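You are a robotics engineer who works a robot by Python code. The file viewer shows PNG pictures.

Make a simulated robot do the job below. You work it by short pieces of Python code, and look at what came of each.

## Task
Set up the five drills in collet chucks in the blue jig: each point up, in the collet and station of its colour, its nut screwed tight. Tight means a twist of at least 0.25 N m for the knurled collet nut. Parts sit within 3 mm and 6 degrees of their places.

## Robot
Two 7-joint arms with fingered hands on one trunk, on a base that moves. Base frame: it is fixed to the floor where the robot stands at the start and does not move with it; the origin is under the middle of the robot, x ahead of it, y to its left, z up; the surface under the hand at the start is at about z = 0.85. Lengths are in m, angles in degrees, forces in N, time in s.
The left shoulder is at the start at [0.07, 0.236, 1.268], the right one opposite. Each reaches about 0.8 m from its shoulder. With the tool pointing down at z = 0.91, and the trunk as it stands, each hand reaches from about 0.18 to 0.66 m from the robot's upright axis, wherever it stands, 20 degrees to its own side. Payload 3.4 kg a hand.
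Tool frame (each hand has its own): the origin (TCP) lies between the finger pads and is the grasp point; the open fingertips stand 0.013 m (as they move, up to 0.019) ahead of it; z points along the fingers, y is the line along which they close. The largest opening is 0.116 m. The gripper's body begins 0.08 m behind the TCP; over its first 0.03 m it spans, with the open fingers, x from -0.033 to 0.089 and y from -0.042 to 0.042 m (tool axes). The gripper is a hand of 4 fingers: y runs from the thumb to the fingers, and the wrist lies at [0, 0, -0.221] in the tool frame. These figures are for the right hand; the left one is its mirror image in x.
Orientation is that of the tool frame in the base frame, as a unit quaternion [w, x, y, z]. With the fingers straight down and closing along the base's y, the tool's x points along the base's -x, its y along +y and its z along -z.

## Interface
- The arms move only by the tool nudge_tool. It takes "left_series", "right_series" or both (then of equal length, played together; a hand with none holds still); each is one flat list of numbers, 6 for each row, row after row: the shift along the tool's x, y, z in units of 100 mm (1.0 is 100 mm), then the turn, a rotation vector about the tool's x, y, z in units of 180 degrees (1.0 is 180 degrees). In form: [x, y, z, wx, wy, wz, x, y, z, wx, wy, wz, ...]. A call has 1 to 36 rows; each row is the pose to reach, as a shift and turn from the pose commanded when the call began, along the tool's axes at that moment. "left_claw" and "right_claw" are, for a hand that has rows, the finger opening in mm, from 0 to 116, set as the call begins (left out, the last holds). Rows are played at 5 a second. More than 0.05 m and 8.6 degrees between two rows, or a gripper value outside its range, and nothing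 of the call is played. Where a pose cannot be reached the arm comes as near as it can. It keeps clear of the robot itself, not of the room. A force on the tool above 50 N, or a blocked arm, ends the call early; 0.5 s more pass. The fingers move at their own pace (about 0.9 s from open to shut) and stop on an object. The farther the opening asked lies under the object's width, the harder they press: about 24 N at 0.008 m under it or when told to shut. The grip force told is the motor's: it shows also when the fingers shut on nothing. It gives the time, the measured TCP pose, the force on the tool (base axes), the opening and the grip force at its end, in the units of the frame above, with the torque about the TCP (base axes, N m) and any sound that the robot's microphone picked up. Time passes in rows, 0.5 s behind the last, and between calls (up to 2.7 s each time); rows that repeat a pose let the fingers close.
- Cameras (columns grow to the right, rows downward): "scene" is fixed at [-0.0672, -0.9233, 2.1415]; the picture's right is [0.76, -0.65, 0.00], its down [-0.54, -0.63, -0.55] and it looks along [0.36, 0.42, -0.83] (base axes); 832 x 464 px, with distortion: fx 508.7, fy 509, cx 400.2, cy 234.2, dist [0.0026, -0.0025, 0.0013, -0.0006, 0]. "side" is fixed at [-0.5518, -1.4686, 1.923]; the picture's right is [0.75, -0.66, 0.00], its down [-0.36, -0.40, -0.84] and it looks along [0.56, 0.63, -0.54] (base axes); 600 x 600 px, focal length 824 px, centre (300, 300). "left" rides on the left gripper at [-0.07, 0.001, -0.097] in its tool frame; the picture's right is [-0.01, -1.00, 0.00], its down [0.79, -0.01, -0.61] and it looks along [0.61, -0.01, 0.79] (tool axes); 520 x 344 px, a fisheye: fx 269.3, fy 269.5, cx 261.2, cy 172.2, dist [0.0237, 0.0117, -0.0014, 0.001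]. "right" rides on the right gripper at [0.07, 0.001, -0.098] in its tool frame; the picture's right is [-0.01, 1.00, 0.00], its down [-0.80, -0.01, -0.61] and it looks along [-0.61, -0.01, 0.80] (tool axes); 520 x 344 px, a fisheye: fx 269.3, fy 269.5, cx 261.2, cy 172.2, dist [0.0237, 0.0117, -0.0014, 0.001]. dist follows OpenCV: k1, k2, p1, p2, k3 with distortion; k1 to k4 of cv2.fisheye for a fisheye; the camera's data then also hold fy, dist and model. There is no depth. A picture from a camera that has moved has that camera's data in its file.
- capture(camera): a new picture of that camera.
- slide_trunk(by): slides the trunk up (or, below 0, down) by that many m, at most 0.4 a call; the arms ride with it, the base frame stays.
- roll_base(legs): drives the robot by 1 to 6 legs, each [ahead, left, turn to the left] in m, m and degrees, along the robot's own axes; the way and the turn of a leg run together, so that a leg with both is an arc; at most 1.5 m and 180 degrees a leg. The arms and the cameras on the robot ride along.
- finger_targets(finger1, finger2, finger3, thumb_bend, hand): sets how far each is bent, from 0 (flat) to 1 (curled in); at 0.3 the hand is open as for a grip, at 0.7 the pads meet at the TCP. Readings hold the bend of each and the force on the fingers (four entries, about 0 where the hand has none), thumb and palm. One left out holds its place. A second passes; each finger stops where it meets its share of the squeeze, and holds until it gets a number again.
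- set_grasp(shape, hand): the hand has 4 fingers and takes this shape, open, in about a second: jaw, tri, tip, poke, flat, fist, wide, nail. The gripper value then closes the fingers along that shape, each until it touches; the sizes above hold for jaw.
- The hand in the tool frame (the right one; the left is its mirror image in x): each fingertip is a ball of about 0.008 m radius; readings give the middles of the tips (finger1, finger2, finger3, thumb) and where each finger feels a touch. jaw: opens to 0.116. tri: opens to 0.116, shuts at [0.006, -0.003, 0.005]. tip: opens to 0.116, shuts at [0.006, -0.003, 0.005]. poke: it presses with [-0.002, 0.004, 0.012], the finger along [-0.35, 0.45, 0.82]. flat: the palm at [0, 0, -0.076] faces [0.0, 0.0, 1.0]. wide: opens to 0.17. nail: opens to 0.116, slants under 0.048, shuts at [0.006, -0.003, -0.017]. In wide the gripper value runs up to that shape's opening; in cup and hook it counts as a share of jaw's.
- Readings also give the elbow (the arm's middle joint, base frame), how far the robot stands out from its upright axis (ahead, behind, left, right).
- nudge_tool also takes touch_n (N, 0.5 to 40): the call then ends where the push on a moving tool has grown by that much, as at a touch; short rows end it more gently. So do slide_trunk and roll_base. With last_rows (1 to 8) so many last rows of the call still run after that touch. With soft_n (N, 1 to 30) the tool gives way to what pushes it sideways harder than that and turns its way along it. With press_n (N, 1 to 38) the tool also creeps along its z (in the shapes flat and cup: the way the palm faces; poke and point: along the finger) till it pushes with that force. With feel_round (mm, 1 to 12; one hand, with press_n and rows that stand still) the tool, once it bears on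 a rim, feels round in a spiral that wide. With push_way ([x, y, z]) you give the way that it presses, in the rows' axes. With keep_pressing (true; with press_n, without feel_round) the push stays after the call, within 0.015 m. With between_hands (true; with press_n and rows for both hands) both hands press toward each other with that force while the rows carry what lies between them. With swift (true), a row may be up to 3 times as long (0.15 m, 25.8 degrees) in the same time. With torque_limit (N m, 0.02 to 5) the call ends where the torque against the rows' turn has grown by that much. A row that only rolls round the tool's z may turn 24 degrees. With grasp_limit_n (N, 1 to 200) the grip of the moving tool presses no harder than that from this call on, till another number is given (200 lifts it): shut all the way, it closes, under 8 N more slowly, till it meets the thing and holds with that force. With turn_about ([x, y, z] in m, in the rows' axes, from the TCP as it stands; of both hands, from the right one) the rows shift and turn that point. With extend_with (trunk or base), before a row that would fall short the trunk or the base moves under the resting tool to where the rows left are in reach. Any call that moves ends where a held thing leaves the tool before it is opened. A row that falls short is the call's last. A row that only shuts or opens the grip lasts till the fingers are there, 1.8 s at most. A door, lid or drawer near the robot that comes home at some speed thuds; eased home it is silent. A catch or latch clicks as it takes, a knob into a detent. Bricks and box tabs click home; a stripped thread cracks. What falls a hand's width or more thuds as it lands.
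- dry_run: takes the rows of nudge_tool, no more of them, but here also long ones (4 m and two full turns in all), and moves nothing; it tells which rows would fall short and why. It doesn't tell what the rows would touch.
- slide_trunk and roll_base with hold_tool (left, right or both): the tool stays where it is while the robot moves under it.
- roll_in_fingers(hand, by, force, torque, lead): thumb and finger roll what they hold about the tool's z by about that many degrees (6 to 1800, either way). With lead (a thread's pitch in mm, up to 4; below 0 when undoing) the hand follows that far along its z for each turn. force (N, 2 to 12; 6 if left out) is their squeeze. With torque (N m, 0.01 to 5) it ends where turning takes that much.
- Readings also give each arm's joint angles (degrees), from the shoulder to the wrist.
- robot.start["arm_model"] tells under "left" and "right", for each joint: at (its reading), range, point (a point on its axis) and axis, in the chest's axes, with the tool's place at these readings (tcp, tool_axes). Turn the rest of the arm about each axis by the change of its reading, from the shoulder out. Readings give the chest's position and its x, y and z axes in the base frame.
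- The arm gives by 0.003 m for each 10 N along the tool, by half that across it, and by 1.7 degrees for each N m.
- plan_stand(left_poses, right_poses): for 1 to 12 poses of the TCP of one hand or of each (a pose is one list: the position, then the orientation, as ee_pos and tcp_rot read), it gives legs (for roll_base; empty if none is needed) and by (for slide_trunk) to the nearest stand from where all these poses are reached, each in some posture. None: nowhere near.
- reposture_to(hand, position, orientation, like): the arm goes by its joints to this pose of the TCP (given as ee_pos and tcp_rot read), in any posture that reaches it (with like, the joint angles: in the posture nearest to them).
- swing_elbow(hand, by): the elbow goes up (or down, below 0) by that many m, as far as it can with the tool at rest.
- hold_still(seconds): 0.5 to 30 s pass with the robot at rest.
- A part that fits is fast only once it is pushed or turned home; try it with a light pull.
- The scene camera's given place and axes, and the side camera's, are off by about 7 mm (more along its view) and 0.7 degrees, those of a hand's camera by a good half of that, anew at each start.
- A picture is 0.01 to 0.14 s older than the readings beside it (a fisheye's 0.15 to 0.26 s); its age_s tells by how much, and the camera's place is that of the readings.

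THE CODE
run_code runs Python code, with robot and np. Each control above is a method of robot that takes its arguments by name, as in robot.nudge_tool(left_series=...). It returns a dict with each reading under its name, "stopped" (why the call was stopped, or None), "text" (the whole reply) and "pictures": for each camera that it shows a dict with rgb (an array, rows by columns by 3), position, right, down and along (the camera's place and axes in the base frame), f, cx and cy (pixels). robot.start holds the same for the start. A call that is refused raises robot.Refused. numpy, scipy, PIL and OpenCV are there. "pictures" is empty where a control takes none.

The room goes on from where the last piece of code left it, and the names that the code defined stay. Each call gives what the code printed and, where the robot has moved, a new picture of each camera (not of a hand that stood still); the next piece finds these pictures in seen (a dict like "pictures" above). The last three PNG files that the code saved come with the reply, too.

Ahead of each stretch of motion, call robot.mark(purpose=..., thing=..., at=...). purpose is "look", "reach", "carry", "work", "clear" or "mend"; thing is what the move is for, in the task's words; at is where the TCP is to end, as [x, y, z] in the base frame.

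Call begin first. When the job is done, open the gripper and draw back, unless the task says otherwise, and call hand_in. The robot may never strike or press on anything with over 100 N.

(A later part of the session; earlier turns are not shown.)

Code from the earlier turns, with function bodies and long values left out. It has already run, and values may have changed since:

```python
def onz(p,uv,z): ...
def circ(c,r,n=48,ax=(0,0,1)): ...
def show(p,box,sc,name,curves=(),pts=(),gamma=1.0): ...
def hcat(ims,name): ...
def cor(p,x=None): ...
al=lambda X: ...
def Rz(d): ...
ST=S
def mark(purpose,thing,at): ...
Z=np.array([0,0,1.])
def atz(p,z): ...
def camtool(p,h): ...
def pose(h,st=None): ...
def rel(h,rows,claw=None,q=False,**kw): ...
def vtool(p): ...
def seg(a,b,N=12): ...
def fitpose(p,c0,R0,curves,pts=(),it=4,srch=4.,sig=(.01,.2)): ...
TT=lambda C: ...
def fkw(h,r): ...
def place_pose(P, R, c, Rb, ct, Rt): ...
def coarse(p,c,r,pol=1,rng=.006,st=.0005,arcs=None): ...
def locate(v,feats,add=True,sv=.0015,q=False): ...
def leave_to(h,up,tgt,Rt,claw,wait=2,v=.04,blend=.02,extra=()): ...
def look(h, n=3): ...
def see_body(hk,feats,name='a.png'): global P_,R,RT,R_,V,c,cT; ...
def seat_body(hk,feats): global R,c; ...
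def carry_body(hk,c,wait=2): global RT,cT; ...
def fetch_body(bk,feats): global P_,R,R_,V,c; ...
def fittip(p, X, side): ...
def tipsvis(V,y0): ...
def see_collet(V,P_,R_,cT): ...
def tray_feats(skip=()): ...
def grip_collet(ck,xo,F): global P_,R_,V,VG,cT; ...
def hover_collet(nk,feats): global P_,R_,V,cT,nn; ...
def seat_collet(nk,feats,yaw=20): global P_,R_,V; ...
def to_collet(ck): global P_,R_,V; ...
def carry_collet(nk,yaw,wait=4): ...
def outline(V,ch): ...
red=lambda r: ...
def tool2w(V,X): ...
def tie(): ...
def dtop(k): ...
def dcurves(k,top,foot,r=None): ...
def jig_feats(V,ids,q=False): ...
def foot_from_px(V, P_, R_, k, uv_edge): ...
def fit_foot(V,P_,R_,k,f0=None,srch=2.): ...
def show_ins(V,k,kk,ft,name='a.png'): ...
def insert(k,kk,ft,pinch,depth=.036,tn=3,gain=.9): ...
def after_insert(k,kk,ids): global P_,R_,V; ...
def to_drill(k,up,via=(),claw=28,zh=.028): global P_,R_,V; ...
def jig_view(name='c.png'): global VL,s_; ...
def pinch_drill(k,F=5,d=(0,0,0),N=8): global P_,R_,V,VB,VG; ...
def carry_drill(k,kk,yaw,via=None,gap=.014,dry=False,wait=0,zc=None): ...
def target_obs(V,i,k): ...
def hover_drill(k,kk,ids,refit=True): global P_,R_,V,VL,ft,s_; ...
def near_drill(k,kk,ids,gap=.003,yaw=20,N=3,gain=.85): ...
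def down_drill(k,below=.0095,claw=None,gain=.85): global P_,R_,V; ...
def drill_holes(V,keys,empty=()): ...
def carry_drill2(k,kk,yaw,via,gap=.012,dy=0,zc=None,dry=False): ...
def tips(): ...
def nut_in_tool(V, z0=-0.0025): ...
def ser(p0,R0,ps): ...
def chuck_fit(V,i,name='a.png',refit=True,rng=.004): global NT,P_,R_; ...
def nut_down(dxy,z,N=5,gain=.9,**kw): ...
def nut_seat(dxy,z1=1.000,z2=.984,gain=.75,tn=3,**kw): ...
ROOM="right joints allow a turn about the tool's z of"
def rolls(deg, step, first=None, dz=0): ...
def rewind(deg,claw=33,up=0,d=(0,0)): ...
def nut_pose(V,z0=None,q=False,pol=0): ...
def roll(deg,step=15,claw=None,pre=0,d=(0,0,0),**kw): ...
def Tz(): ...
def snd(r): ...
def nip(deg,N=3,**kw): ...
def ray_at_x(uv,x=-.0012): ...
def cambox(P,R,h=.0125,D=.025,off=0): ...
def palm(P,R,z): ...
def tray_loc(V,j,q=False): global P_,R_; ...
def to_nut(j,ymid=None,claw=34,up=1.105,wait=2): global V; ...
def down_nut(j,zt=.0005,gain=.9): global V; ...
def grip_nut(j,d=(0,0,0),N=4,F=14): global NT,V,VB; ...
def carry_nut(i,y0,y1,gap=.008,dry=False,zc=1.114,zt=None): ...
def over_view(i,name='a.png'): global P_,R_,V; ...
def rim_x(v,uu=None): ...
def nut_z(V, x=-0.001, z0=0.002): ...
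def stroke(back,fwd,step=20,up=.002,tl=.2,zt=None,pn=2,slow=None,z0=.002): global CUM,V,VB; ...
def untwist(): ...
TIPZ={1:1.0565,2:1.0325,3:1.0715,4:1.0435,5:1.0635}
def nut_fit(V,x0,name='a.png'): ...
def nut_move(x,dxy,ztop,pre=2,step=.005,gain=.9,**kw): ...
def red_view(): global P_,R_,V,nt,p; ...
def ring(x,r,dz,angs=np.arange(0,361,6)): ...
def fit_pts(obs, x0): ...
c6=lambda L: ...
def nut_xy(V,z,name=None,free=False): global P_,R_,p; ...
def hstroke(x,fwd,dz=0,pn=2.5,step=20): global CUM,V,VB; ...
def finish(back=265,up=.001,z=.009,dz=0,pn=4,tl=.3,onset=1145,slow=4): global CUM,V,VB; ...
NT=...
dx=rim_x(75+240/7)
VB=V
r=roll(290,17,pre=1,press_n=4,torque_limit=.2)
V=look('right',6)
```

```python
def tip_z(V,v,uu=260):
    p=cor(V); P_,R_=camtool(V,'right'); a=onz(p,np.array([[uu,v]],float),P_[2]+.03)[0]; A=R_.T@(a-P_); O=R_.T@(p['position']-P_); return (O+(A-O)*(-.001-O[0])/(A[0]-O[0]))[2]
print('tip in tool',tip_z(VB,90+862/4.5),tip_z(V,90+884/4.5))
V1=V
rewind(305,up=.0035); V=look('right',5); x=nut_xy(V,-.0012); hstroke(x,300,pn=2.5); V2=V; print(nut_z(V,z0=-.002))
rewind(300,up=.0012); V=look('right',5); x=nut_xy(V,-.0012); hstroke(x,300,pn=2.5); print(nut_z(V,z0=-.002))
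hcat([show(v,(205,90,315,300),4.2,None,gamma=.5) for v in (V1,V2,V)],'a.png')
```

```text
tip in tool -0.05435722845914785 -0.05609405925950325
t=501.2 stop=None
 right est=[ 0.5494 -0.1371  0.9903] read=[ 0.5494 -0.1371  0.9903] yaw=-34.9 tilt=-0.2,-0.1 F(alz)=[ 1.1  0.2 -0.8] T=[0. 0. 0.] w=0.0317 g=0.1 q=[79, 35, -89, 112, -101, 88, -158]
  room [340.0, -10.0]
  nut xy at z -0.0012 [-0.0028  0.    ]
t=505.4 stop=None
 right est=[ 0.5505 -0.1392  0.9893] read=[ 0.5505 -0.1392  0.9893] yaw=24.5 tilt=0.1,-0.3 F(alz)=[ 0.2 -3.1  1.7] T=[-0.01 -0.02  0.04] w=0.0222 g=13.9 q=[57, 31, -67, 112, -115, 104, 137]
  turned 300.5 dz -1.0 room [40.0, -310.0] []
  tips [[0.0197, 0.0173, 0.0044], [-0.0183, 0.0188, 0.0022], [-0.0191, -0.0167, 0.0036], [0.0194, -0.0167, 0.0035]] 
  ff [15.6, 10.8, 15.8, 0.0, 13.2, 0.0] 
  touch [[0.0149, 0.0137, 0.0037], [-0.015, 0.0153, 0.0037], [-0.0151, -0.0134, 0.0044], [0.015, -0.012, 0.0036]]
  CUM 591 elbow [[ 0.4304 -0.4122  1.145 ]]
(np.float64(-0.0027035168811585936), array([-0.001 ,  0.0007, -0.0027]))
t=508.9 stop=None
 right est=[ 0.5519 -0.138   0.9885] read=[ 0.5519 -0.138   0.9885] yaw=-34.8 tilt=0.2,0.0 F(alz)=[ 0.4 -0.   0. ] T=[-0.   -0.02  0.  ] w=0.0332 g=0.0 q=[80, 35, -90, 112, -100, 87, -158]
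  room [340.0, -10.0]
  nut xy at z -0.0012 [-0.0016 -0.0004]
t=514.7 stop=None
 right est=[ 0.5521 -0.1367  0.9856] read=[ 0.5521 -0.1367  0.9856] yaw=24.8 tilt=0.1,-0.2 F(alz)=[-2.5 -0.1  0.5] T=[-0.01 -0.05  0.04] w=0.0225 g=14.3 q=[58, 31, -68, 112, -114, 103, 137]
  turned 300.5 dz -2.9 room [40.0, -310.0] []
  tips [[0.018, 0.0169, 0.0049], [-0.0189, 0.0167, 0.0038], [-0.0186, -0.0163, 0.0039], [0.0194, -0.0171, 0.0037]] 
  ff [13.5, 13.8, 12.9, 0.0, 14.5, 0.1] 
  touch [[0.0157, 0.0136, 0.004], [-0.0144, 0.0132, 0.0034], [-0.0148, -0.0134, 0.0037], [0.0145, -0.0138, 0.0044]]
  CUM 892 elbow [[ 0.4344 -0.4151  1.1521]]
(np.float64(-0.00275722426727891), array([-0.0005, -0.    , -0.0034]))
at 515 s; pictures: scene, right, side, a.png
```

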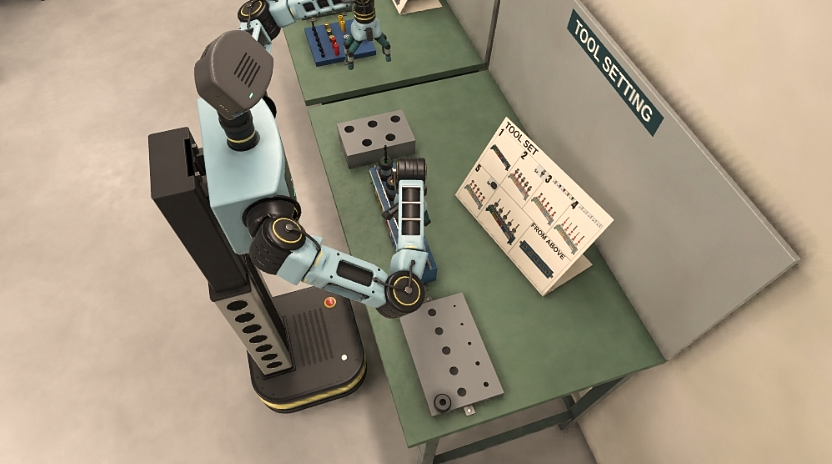

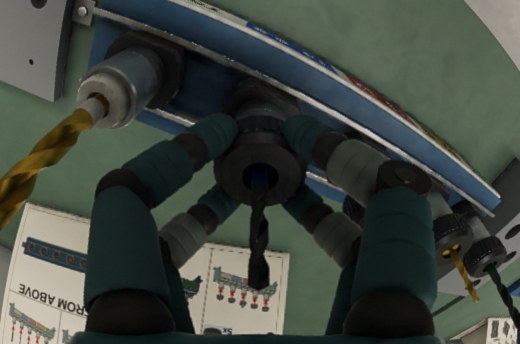

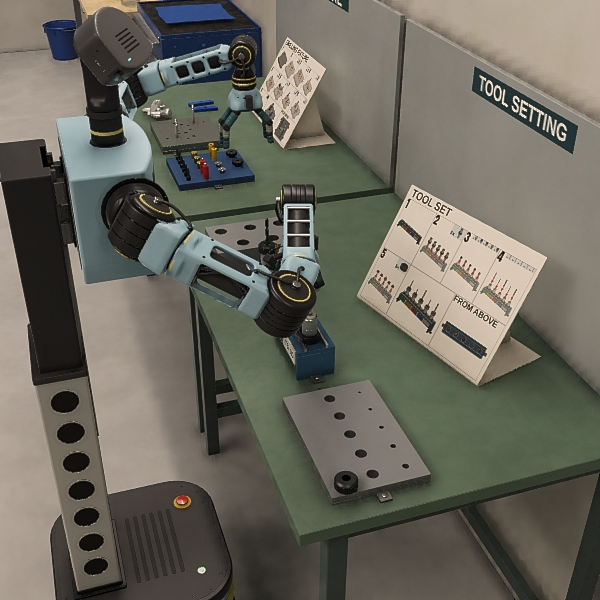

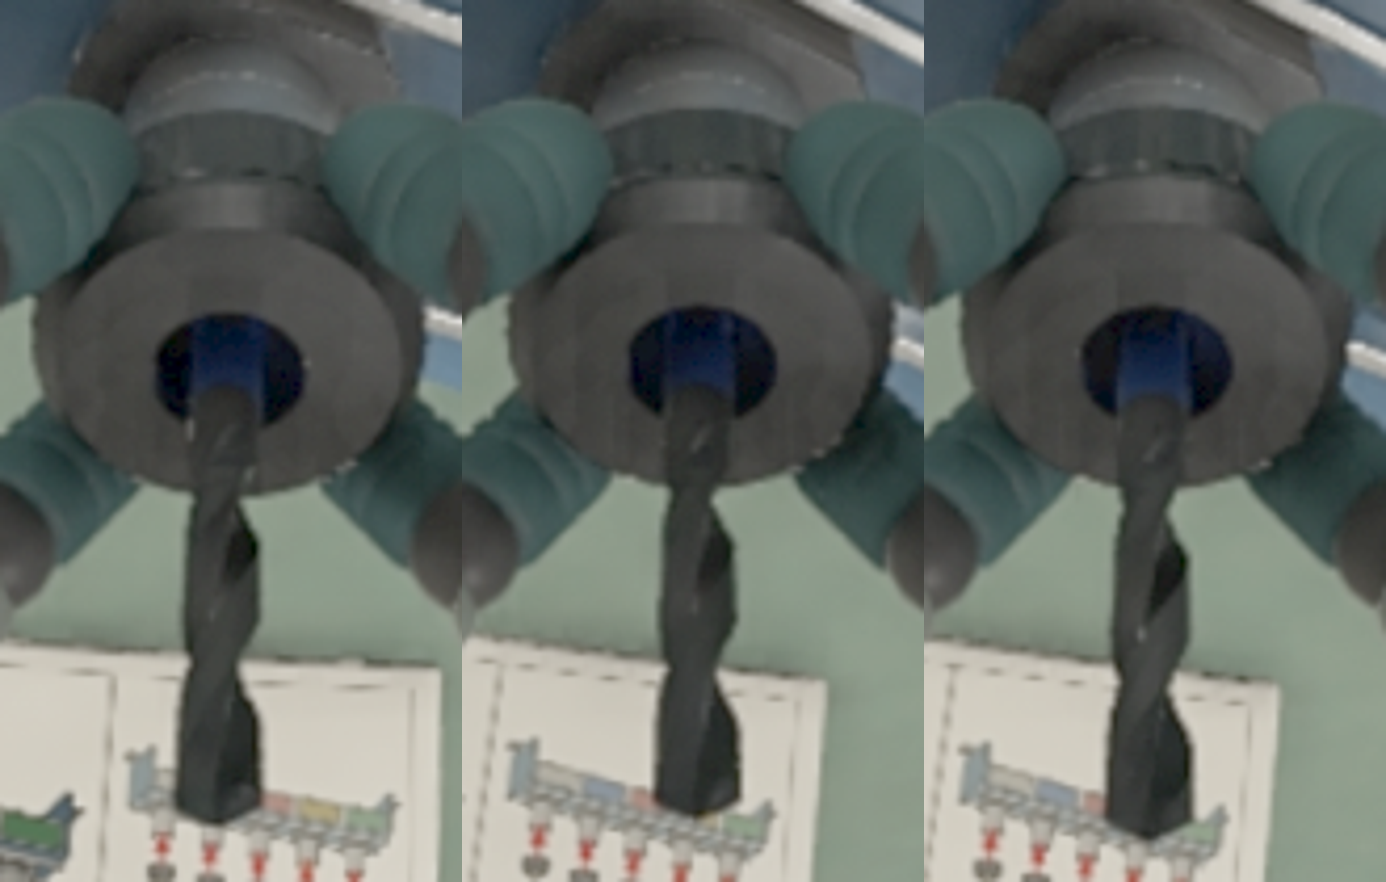

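```python
r=finish(back=292,up=.002,z=-.0015,pn=2.5,onset=1148)
if r['stopped'] and 'torque' in r['stopped']:
    T=nip(float(np.clip((.42-Tz())/.062,2,9)),N=3,torque_limit=.7)
```

```text
t=518.1 stop=None
 right est=[ 0.5521 -0.1377  0.9884] read=[ 0.5521 -0.1377  0.9884] yaw=-42.9 tilt=-0.1,-0.1 F(alz)=[-0.7  0.1  0.5] T=[ 0.01  0.03 -0.01] w=0.0321 g=0.1 q=[78, 35, -89, 112, -101, 88, -150]
  room [330.0, -20.0]
  nut xy at z -0.0015 [-0.0008  0.    ]
t=526.9 stop=stopped in row 33 (right hand): the torque grew by the amount asked; the commanded pose is now the measured one
 right est=[ 0.5515 -0.138   0.9859] read=[ 0.5515 -0.138   0.9859] yaw=33.6 tilt=0.1,-0.3 F(alz)=[-1.3 -0.1  1.2] T=[ 0.   -0.05  0.16] w=0.0220 g=13.5 q=[58, 31, -68, 112, -114, 103, 128]
 extra: {'stopped in row 33 (right hand)': 'the torque grew by the amount asked; the commanded pose is now the measured one'}
  turned 283.5 of 300 CUM 1175 []
  tips [[0.019, 0.0176, 0.0032], [-0.0198, 0.0181, 0.0041], [-0.0191, -0.0161, 0.004], [0.019, -0.0165, 0.0045]] 
  ff [15.9, 14.3, 15.9, 0.1, 16.2, 0.0] 
  touch [[0.0148, 0.0152, 0.0039], [-0.0158, 0.0144, 0.0038], [-0.0155, -0.0152, 0.0038], [0.0153, -0.014, 0.0033]]
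  +4.2 t 528.1 q7 132.8 T 0.37 stop None F [-1.6, -0.1, 0.8] ff [19.2, 14.0, 20.1, 0.0, 15.9, 0.0] []
at 528 s; pictures: scene, right, side, a.png
```

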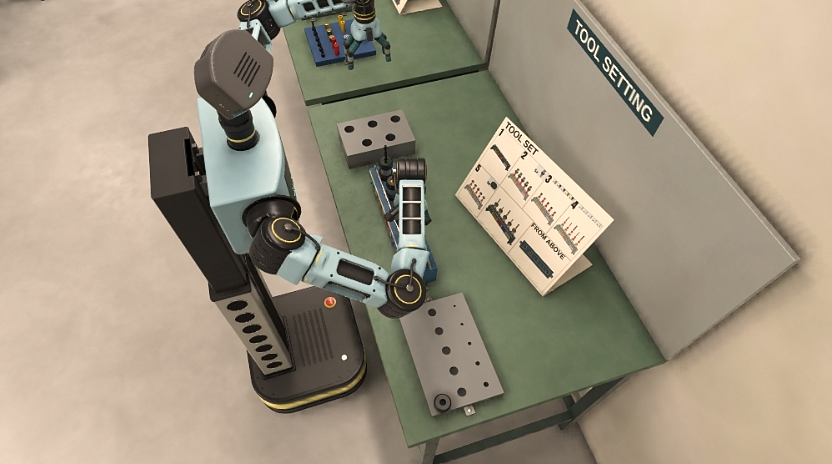

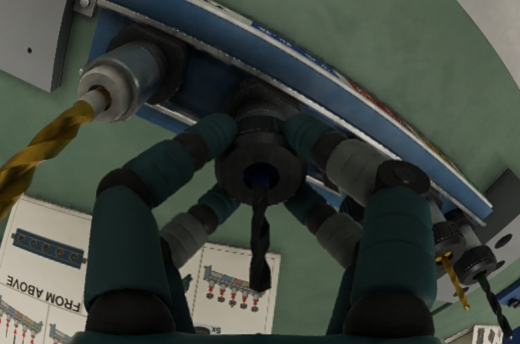

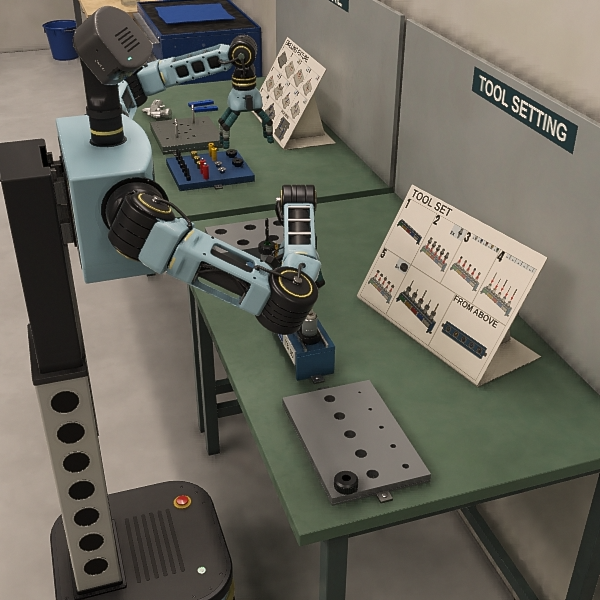

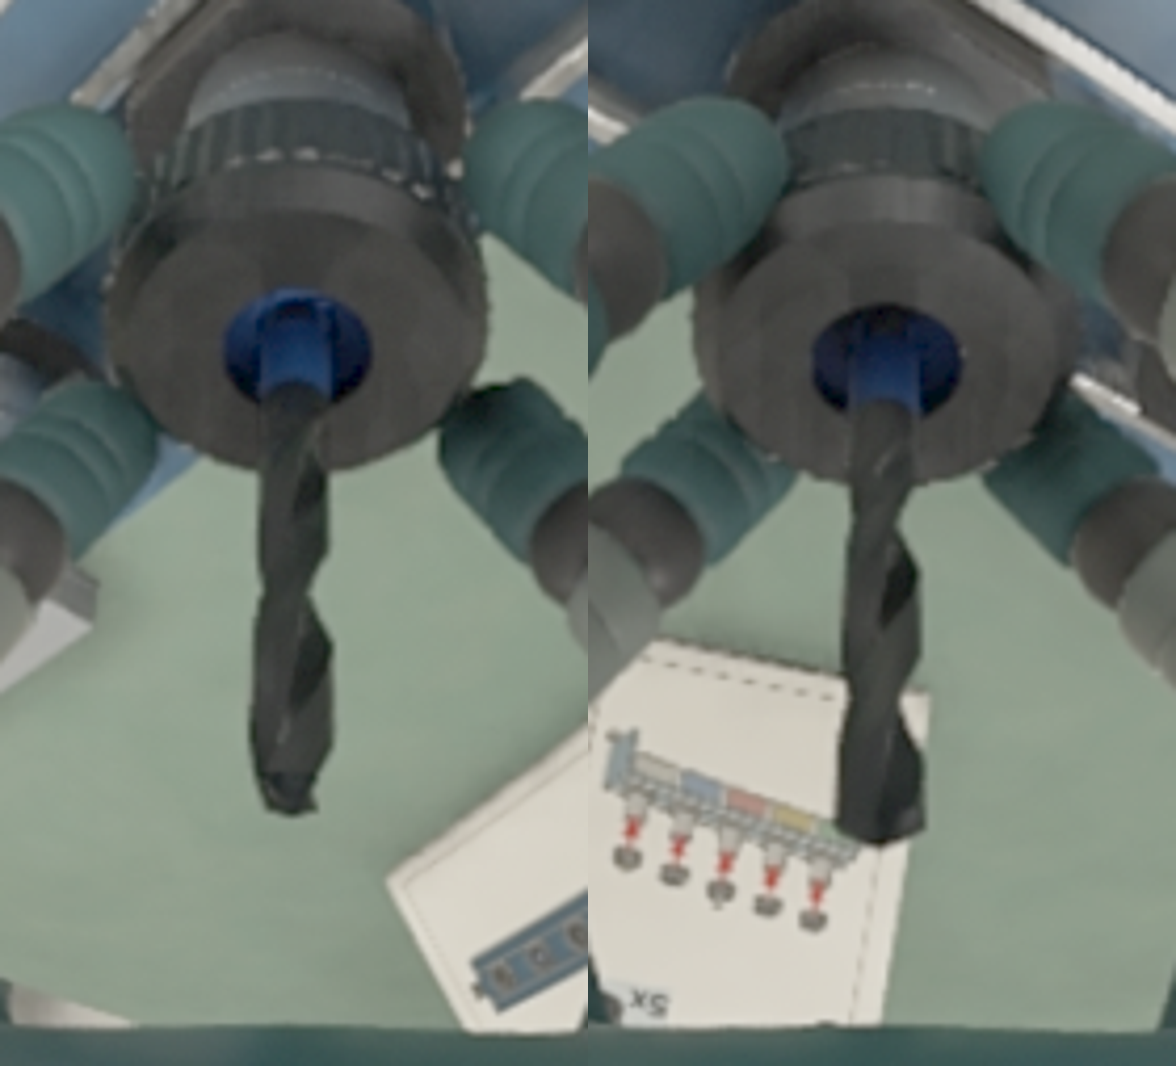

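```python
NT=np.array([-.0010,.0003,0])
untwist(); to_nut(5,wait=1,up=1.112)
down_nut(5,zt=0)
nut_pose(V,z0=0)
```

```text
21 rows: every row is in reach
t=534.1 stop=None
 right est=[ 0.4889 -0.5941  0.9259] read=[ 0.4888 -0.5936  0.9252] yaw=89.9 tilt=-0.0,0.0 F(alz)=[ 0.5  0.2 -0.1] T=[ 0.01 -0.01  0.02] w=0.0341 g=0.0 q=[60, 97, -86, 98, -90, 64, 1]
  nut5 [0.8 2.4 0. ] 0.0081 0.1 60 True
  nut in tool [-0.0013 -0.0009  0.036 ]
t=535.4 stop=None
 right est=[ 0.4899 -0.5952  0.8892] read=[ 0.491  -0.5944  0.8895] yaw=90.1 tilt=-0.0,0.1 F(alz)=[ 0.6  0.4 -0.5] T=[-0.03  0.03 -0.01] w=0.0341 g=0.0 q=[57, 93, -88, 94, -90, 59, 1]
  nut5 [-0.2 -3.6  0. ] 0.0078 0.1 60 True
  nut in tool [0.0027 0.0006 0.0022]
  nut top in tool [0.0022 0.0005 0.0023] base z 0.8873 0.31 56
at 535 s; pictures: scene, right, side
```

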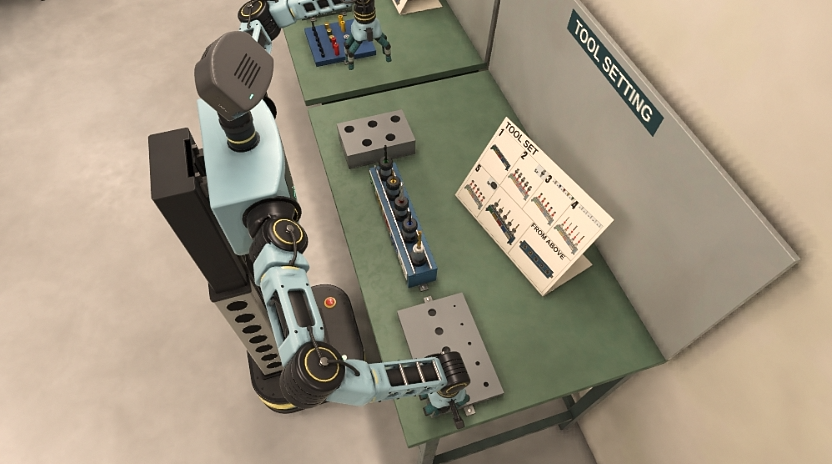

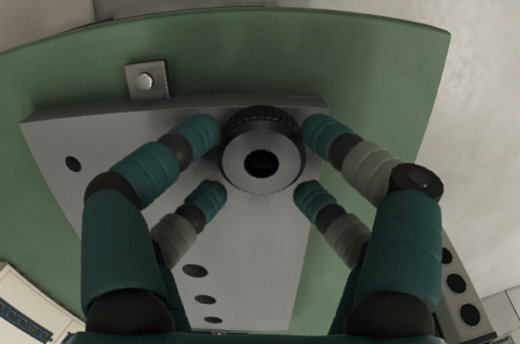

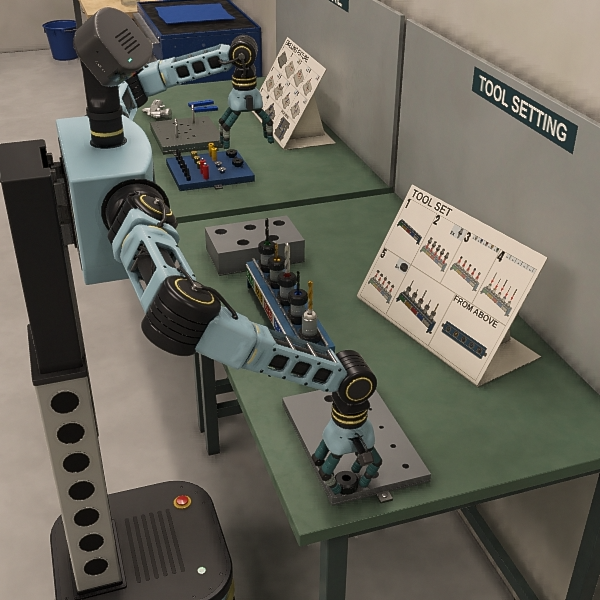

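```python
p0,R0=pose('right'); d=R0@np.array([.0026,.0002,.0028])
rel('right',[d*.6,d])
V=look('right',5); t=nut_pose(V,z0=0); print(np.round(ST['right_ee_pos'],4))
```

```text
t=536.0 stop=None
 right est=[ 0.4897 -0.5953  0.8881] read=[ 0.4903 -0.5964  0.8875] yaw=90.3 tilt=-0.1,0.1 F(alz)=[-0.7 -0.2 -0.2] T=[-0.01  0.01 -0.01] w=0.0341 g=0.1 q=[57, 93, -88, 93, -90, 59, 0]
  nut top in tool [-0.0005  0.0015 -0.0013] base z 0.889 0.19 59
[ 0.2131 -0.7421  0.8875]
at 536 s; pictures: scene, side
```

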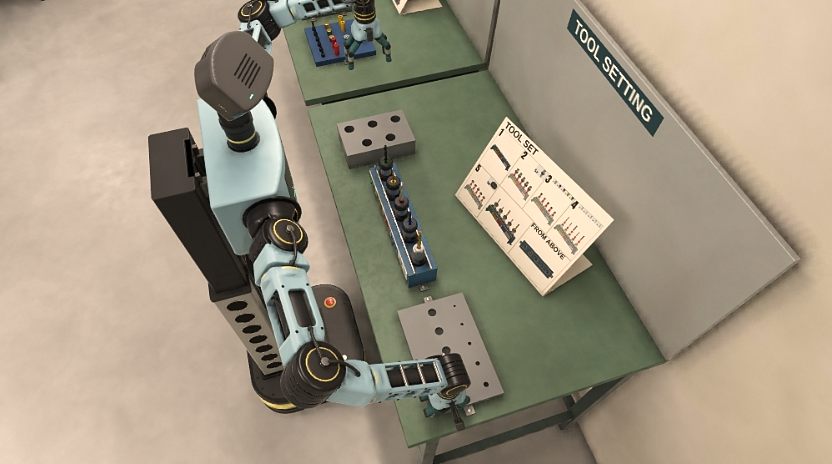

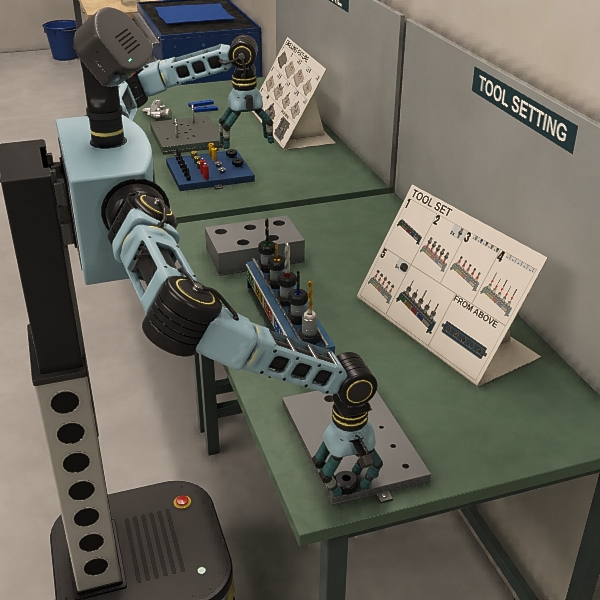

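```python
P_,R_=pose('right')
t=grip_nut(5,d=(.0003,.0008,-.0004),N=5); z,_=nut_z(V,z0=-.001); print(z)
ff=ST['right_finger forces']; tz=[x[2] for x in ST['right_touch'] if x]
TIPZ[5]=1.0648
if len(tz)==4 and max(tz)<.0065 and min(ff[:3]+ff[4:5])>4 and -.0022<z<.0015:
    NT=np.array([-.001,t[1],z])
    r=carry_nut(5,90,305,dry=True,gap=.009,zc=1.108)
    if 'every row' in r['text']:
        carry_nut(5,90,305,gap=.009,zc=1.108)
        V=look('right',6); ca,cb,cc,nt=chuck_fit(V,5)
```

```text
t=538.0 stop=None
 right est=[ 0.4898 -0.5967  0.8879] read=[ 0.49   -0.5968  0.8875] yaw=90.2 tilt=-0.1,0.1 F(alz)m=[-0.1 -0.  -0. ] T=[ 0.02 -0.01 -0.05] w=0.0213 g=12.2 q=[57, 93, -88, 94, -90, 59, 0]
  tips [[0.019, 0.0183, 0.0038], [-0.0195, 0.02, 0.0043], [-0.0189, -0.0175, 0.0036], [0.0193, -0.0152, 0.0043]] 
  ff [10.0, 8.9, 9.9, 0.1, 7.9, 0.0] 
  touch [[0.0157, 0.0133, 0.0038], [-0.0156, 0.0156, 0.0039], [-0.0146, -0.0144, 0.0045], [0.0152, -0.0113, 0.0043]]
  nut top in tool [-0.0017  0.0014 -0.0016] base z 0.8893 0.19 58
-0.0024595510528108155
at 538 s; pictures: scene, right, side, a.png
```

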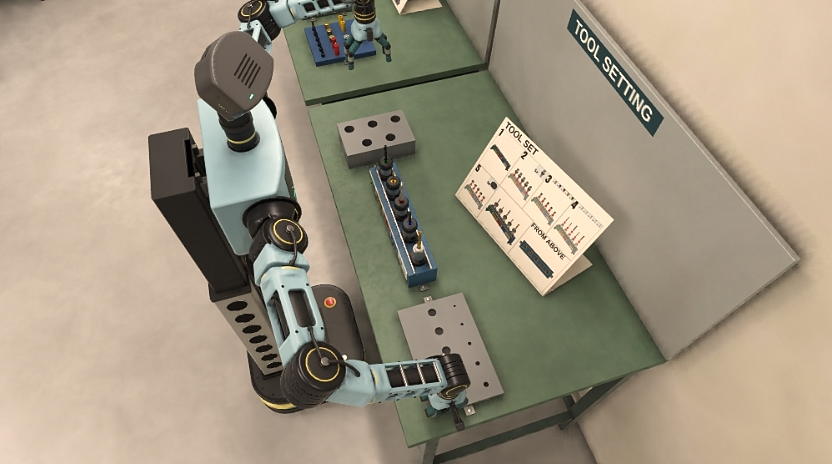

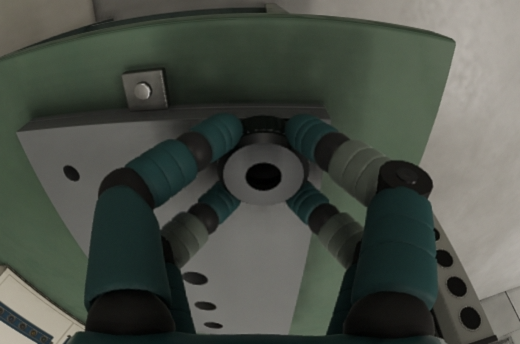

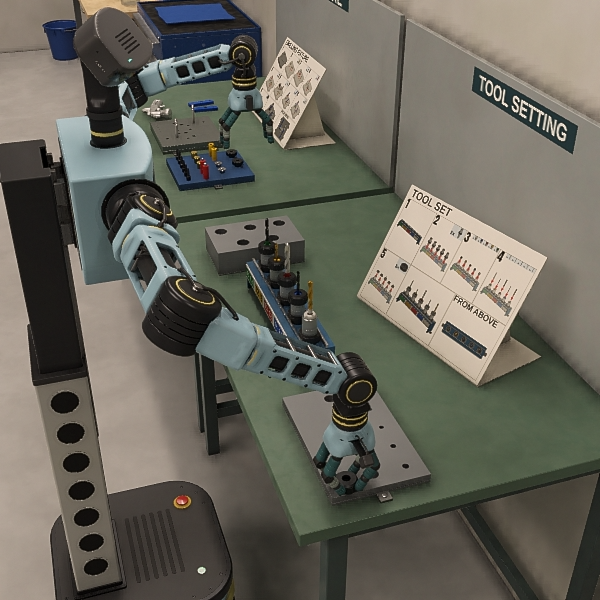

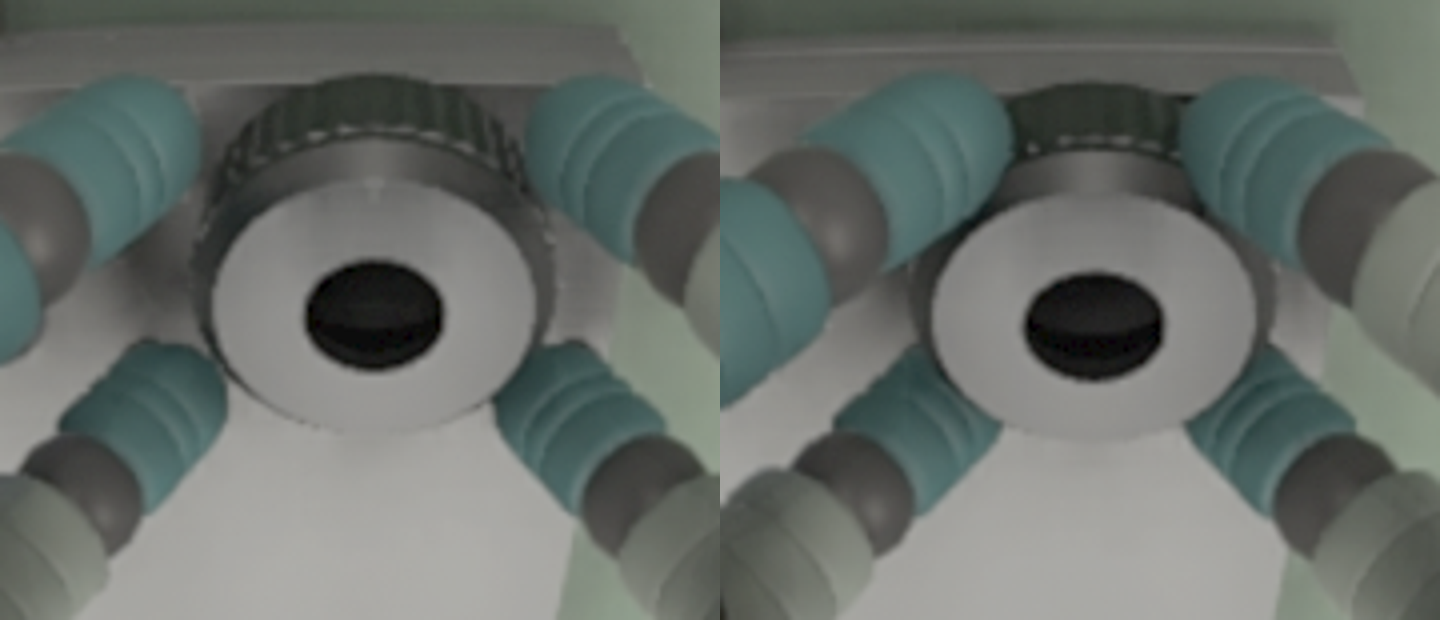

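```python
NT=np.array([-.0019,.0014,-.0013])
r=carry_nut(5,90,305,dry=True,gap=.009,zc=1.108)
if 'every row' in r['text']:
    carry_nut(5,90,305,gap=.009,zc=1.108)
    V=look('right',6); ca,cb,cc,nt=chuck_fit(V,5)
    p=cor(V); show(p,(215,60,307,200),7,'b.png',[np.array([atz(nt,.99)+s*.005*R_[:,1],atz(nt,TIPZ[5])+s*.005*R_[:,1]]) for s in(-1,1)]+[circ(nt,.0081),circ(nt-Z*.02,.021)],gamma=.5)
```

```text
33 rows: every row is in reach
t=545.5 stop=None
 right est=[ 0.5483 -0.2163  1.0926] read=[ 0.548  -0.2166  1.0927] yaw=-55.1 tilt=0.0,0.0 F(alz)=[-0.2  0.  -1.3] T=[0.   0.   0.03] w=0.0204 g=13.8 q=[82, 50, -73, 120, -89, 102, -145]
  tips [[0.0185, 0.0167, 0.0039], [-0.0188, 0.0193, 0.0039], [-0.0199, -0.0174, 0.0046], [0.0194, -0.0159, 0.004]] 
  ff [15.7, 13.8, 15.8, 0.0, 13.2, 0.1] 
  touch [[0.0151, 0.0135, 0.0047], [-0.0152, 0.0149, 0.0039], [-0.0152, -0.0134, 0.0038], [0.0151, -0.0115, 0.0037]]
  hole in tool [-0.0014  0.0006 -0.0013] 0.19 31
   rim  chuck-nut in tool mm [  1.1   0.8 116.3] 0.2 21  vs map [-1.8  1.1]
   head chuck-nut in tool mm [ -1.6   1.6 109.6] 0.24 22  vs map [ 0.4 -0.7]
   bore chuck-nut in tool mm [ -1.    1.9 109.6] 0.27 28  vs map [ 0.3 -0. ]
  map: chuck-nut in tool [ -0.8   1.7 109.6]
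at 545 s; pictures: scene, right, side, a.png, b.png
```

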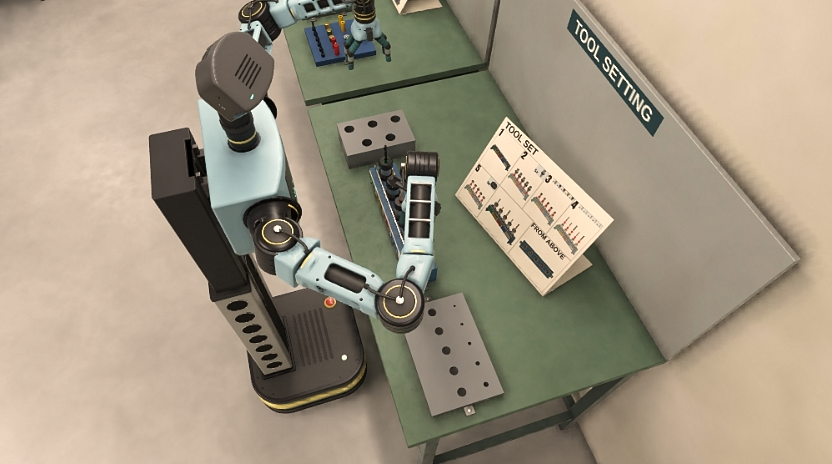

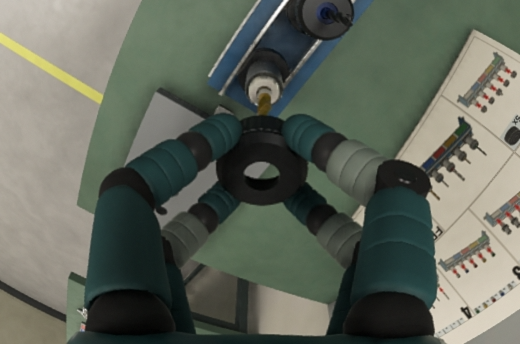

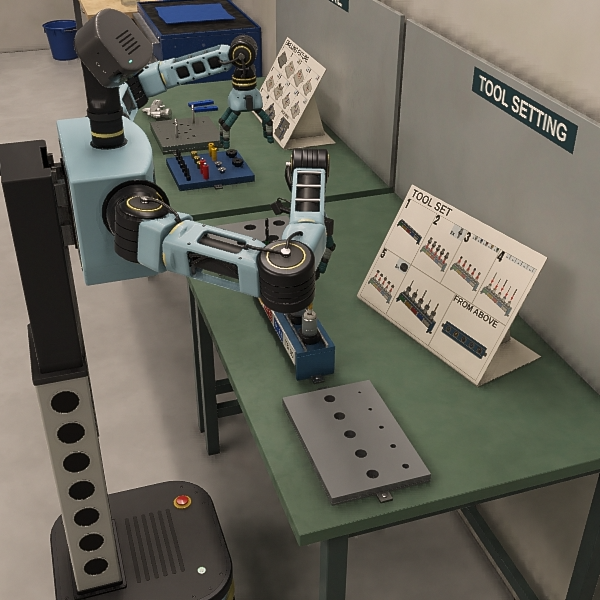

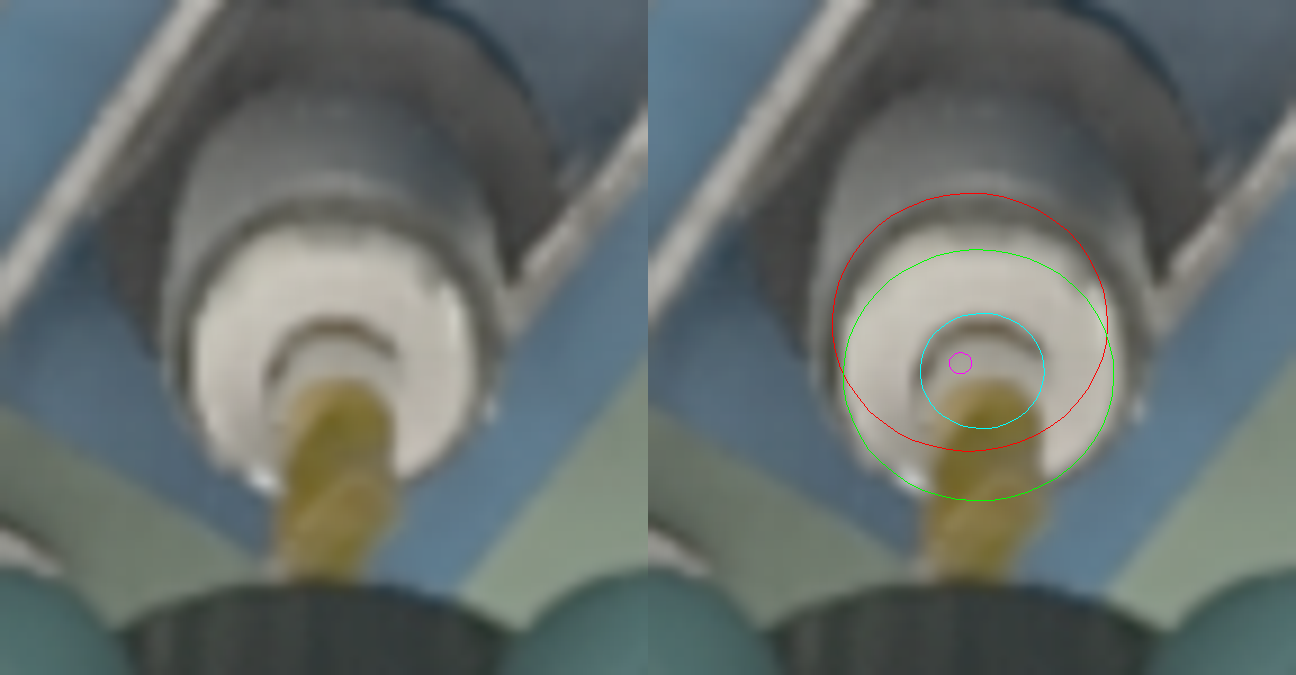

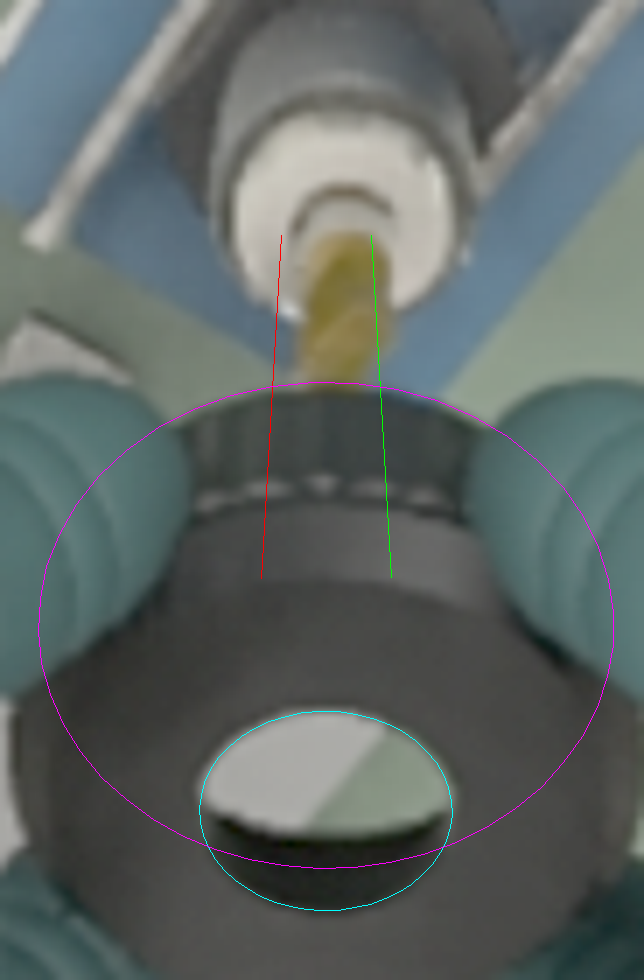

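```python
nut_down((-1.1,1.9),1.016,gain=.75,N=8); tips()
over_view(5)
```

```text
t=547.7 stop=None
 right est=[ 0.5495 -0.2162  1.016 ] read=[ 0.5493 -0.2161  1.0159] yaw=-55.1 tilt=0.0,0.0 F(alz)=[-0.7  0.  -0.7] T=[ 0.01 -0.01  0.  ] w=0.0204 g=13.7 q=[74, 50, -79, 120, -100, 94, -147]
  tips [[0.0185, 0.0167, 0.0039], [-0.0188, 0.0193, 0.0039], [-0.0199, -0.0174, 0.0046], [0.0194, -0.0159, 0.004]] 
  ff [15.8, 13.9, 15.8, 0.1, 13.2, 0.0] 
  touch [[0.0153, 0.0128, 0.0036], [-0.0147, 0.0148, 0.0042], [-0.0155, -0.0142, 0.0042], [0.0159, -0.0121, 0.0038]]
  map: chuck-nut in tool [ 0.3  1.1 32.5]
at 548 s; pictures: scene, right, side, a.png
```

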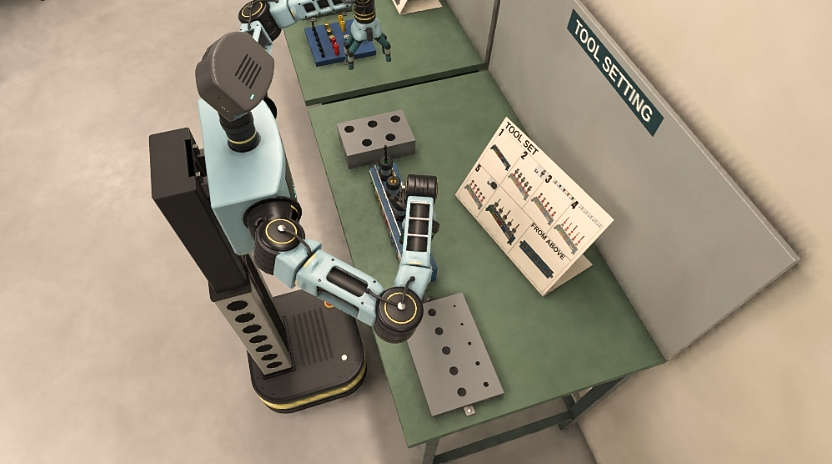

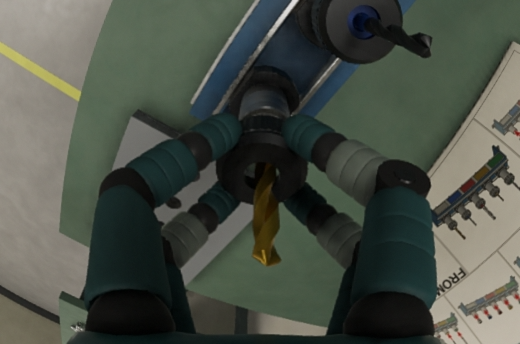

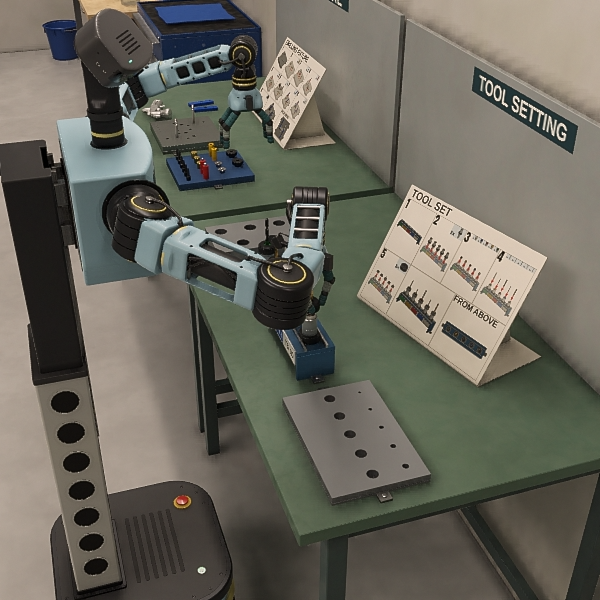

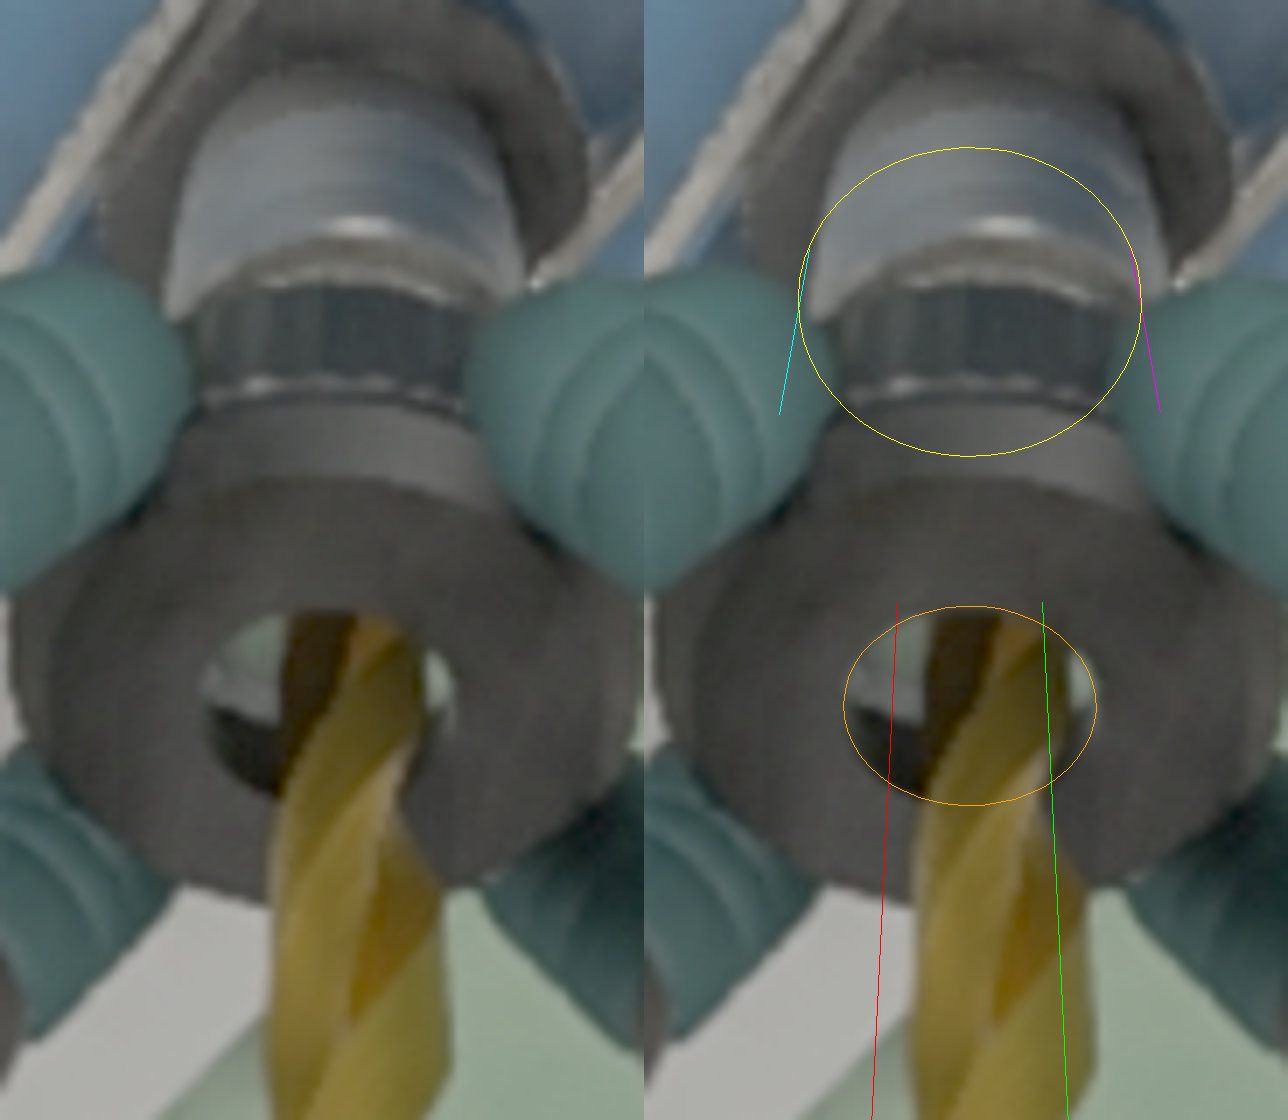

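```python
dx=rim_x(75+237/7,265); print('dx',dx,'tip',tip_z(V,265.5,266))
r=nut_seat((np.clip(dx-.4,-1.5,1.5),1.6),z1=1.003,z2=.988,gain=.85)
V=look('right',6); print(nut_z(V,z0=-.001), pose('right')[0][2]-NT[2]); show(V,(190,90,330,344),4.2,'a.png',gamma=.55)
```

```text
dx 0.8415514946703997 tip -0.04839106341820394
t=550.0 stop=stopped in row 9 (right hand): the force on the tool changed by as much as was asked; the commanded pose now lies on the row's line, as far along as the tool got
 right est=[ 0.5511 -0.2164  0.991 ] read=[ 0.5511 -0.2164  0.991 ] yaw=-55.3 tilt=0.3,-0.0 F(alz)=[-2.5 -0.7  0.3] T=[-0.1   0.05 -0.01] w=0.0206 g=14.1 q=[71, 50, -80, 118, -103, 91, -148]
 extra: {'stopped in row 9 (right hand)': "the force on the tool changed by as much as was asked; the commanded pose now lies on the row's line, as far along as the tool got"}
  tips [[0.0185, 0.0167, 0.0039], [-0.0188, 0.0193, 0.0039], [-0.0187, -0.0173, 0.0043], [0.0194, -0.0159, 0.004]] 
  ff [16.1, 13.9, 17.1, 0.0, 13.8, 0.0] 
  touch [[0.0151, 0.0125, 0.0043], [-0.0156, 0.0143, 0.0038], [-0.0148, -0.0141, 0.0041], [0.0157, -0.0125, 0.0039]]
(np.float64(-0.00234442746811446), array([-0.0012,  0.0007, -0.002 ])) 0.9928044640360405
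at 550 s; pictures: scene, right, side, a.png
```

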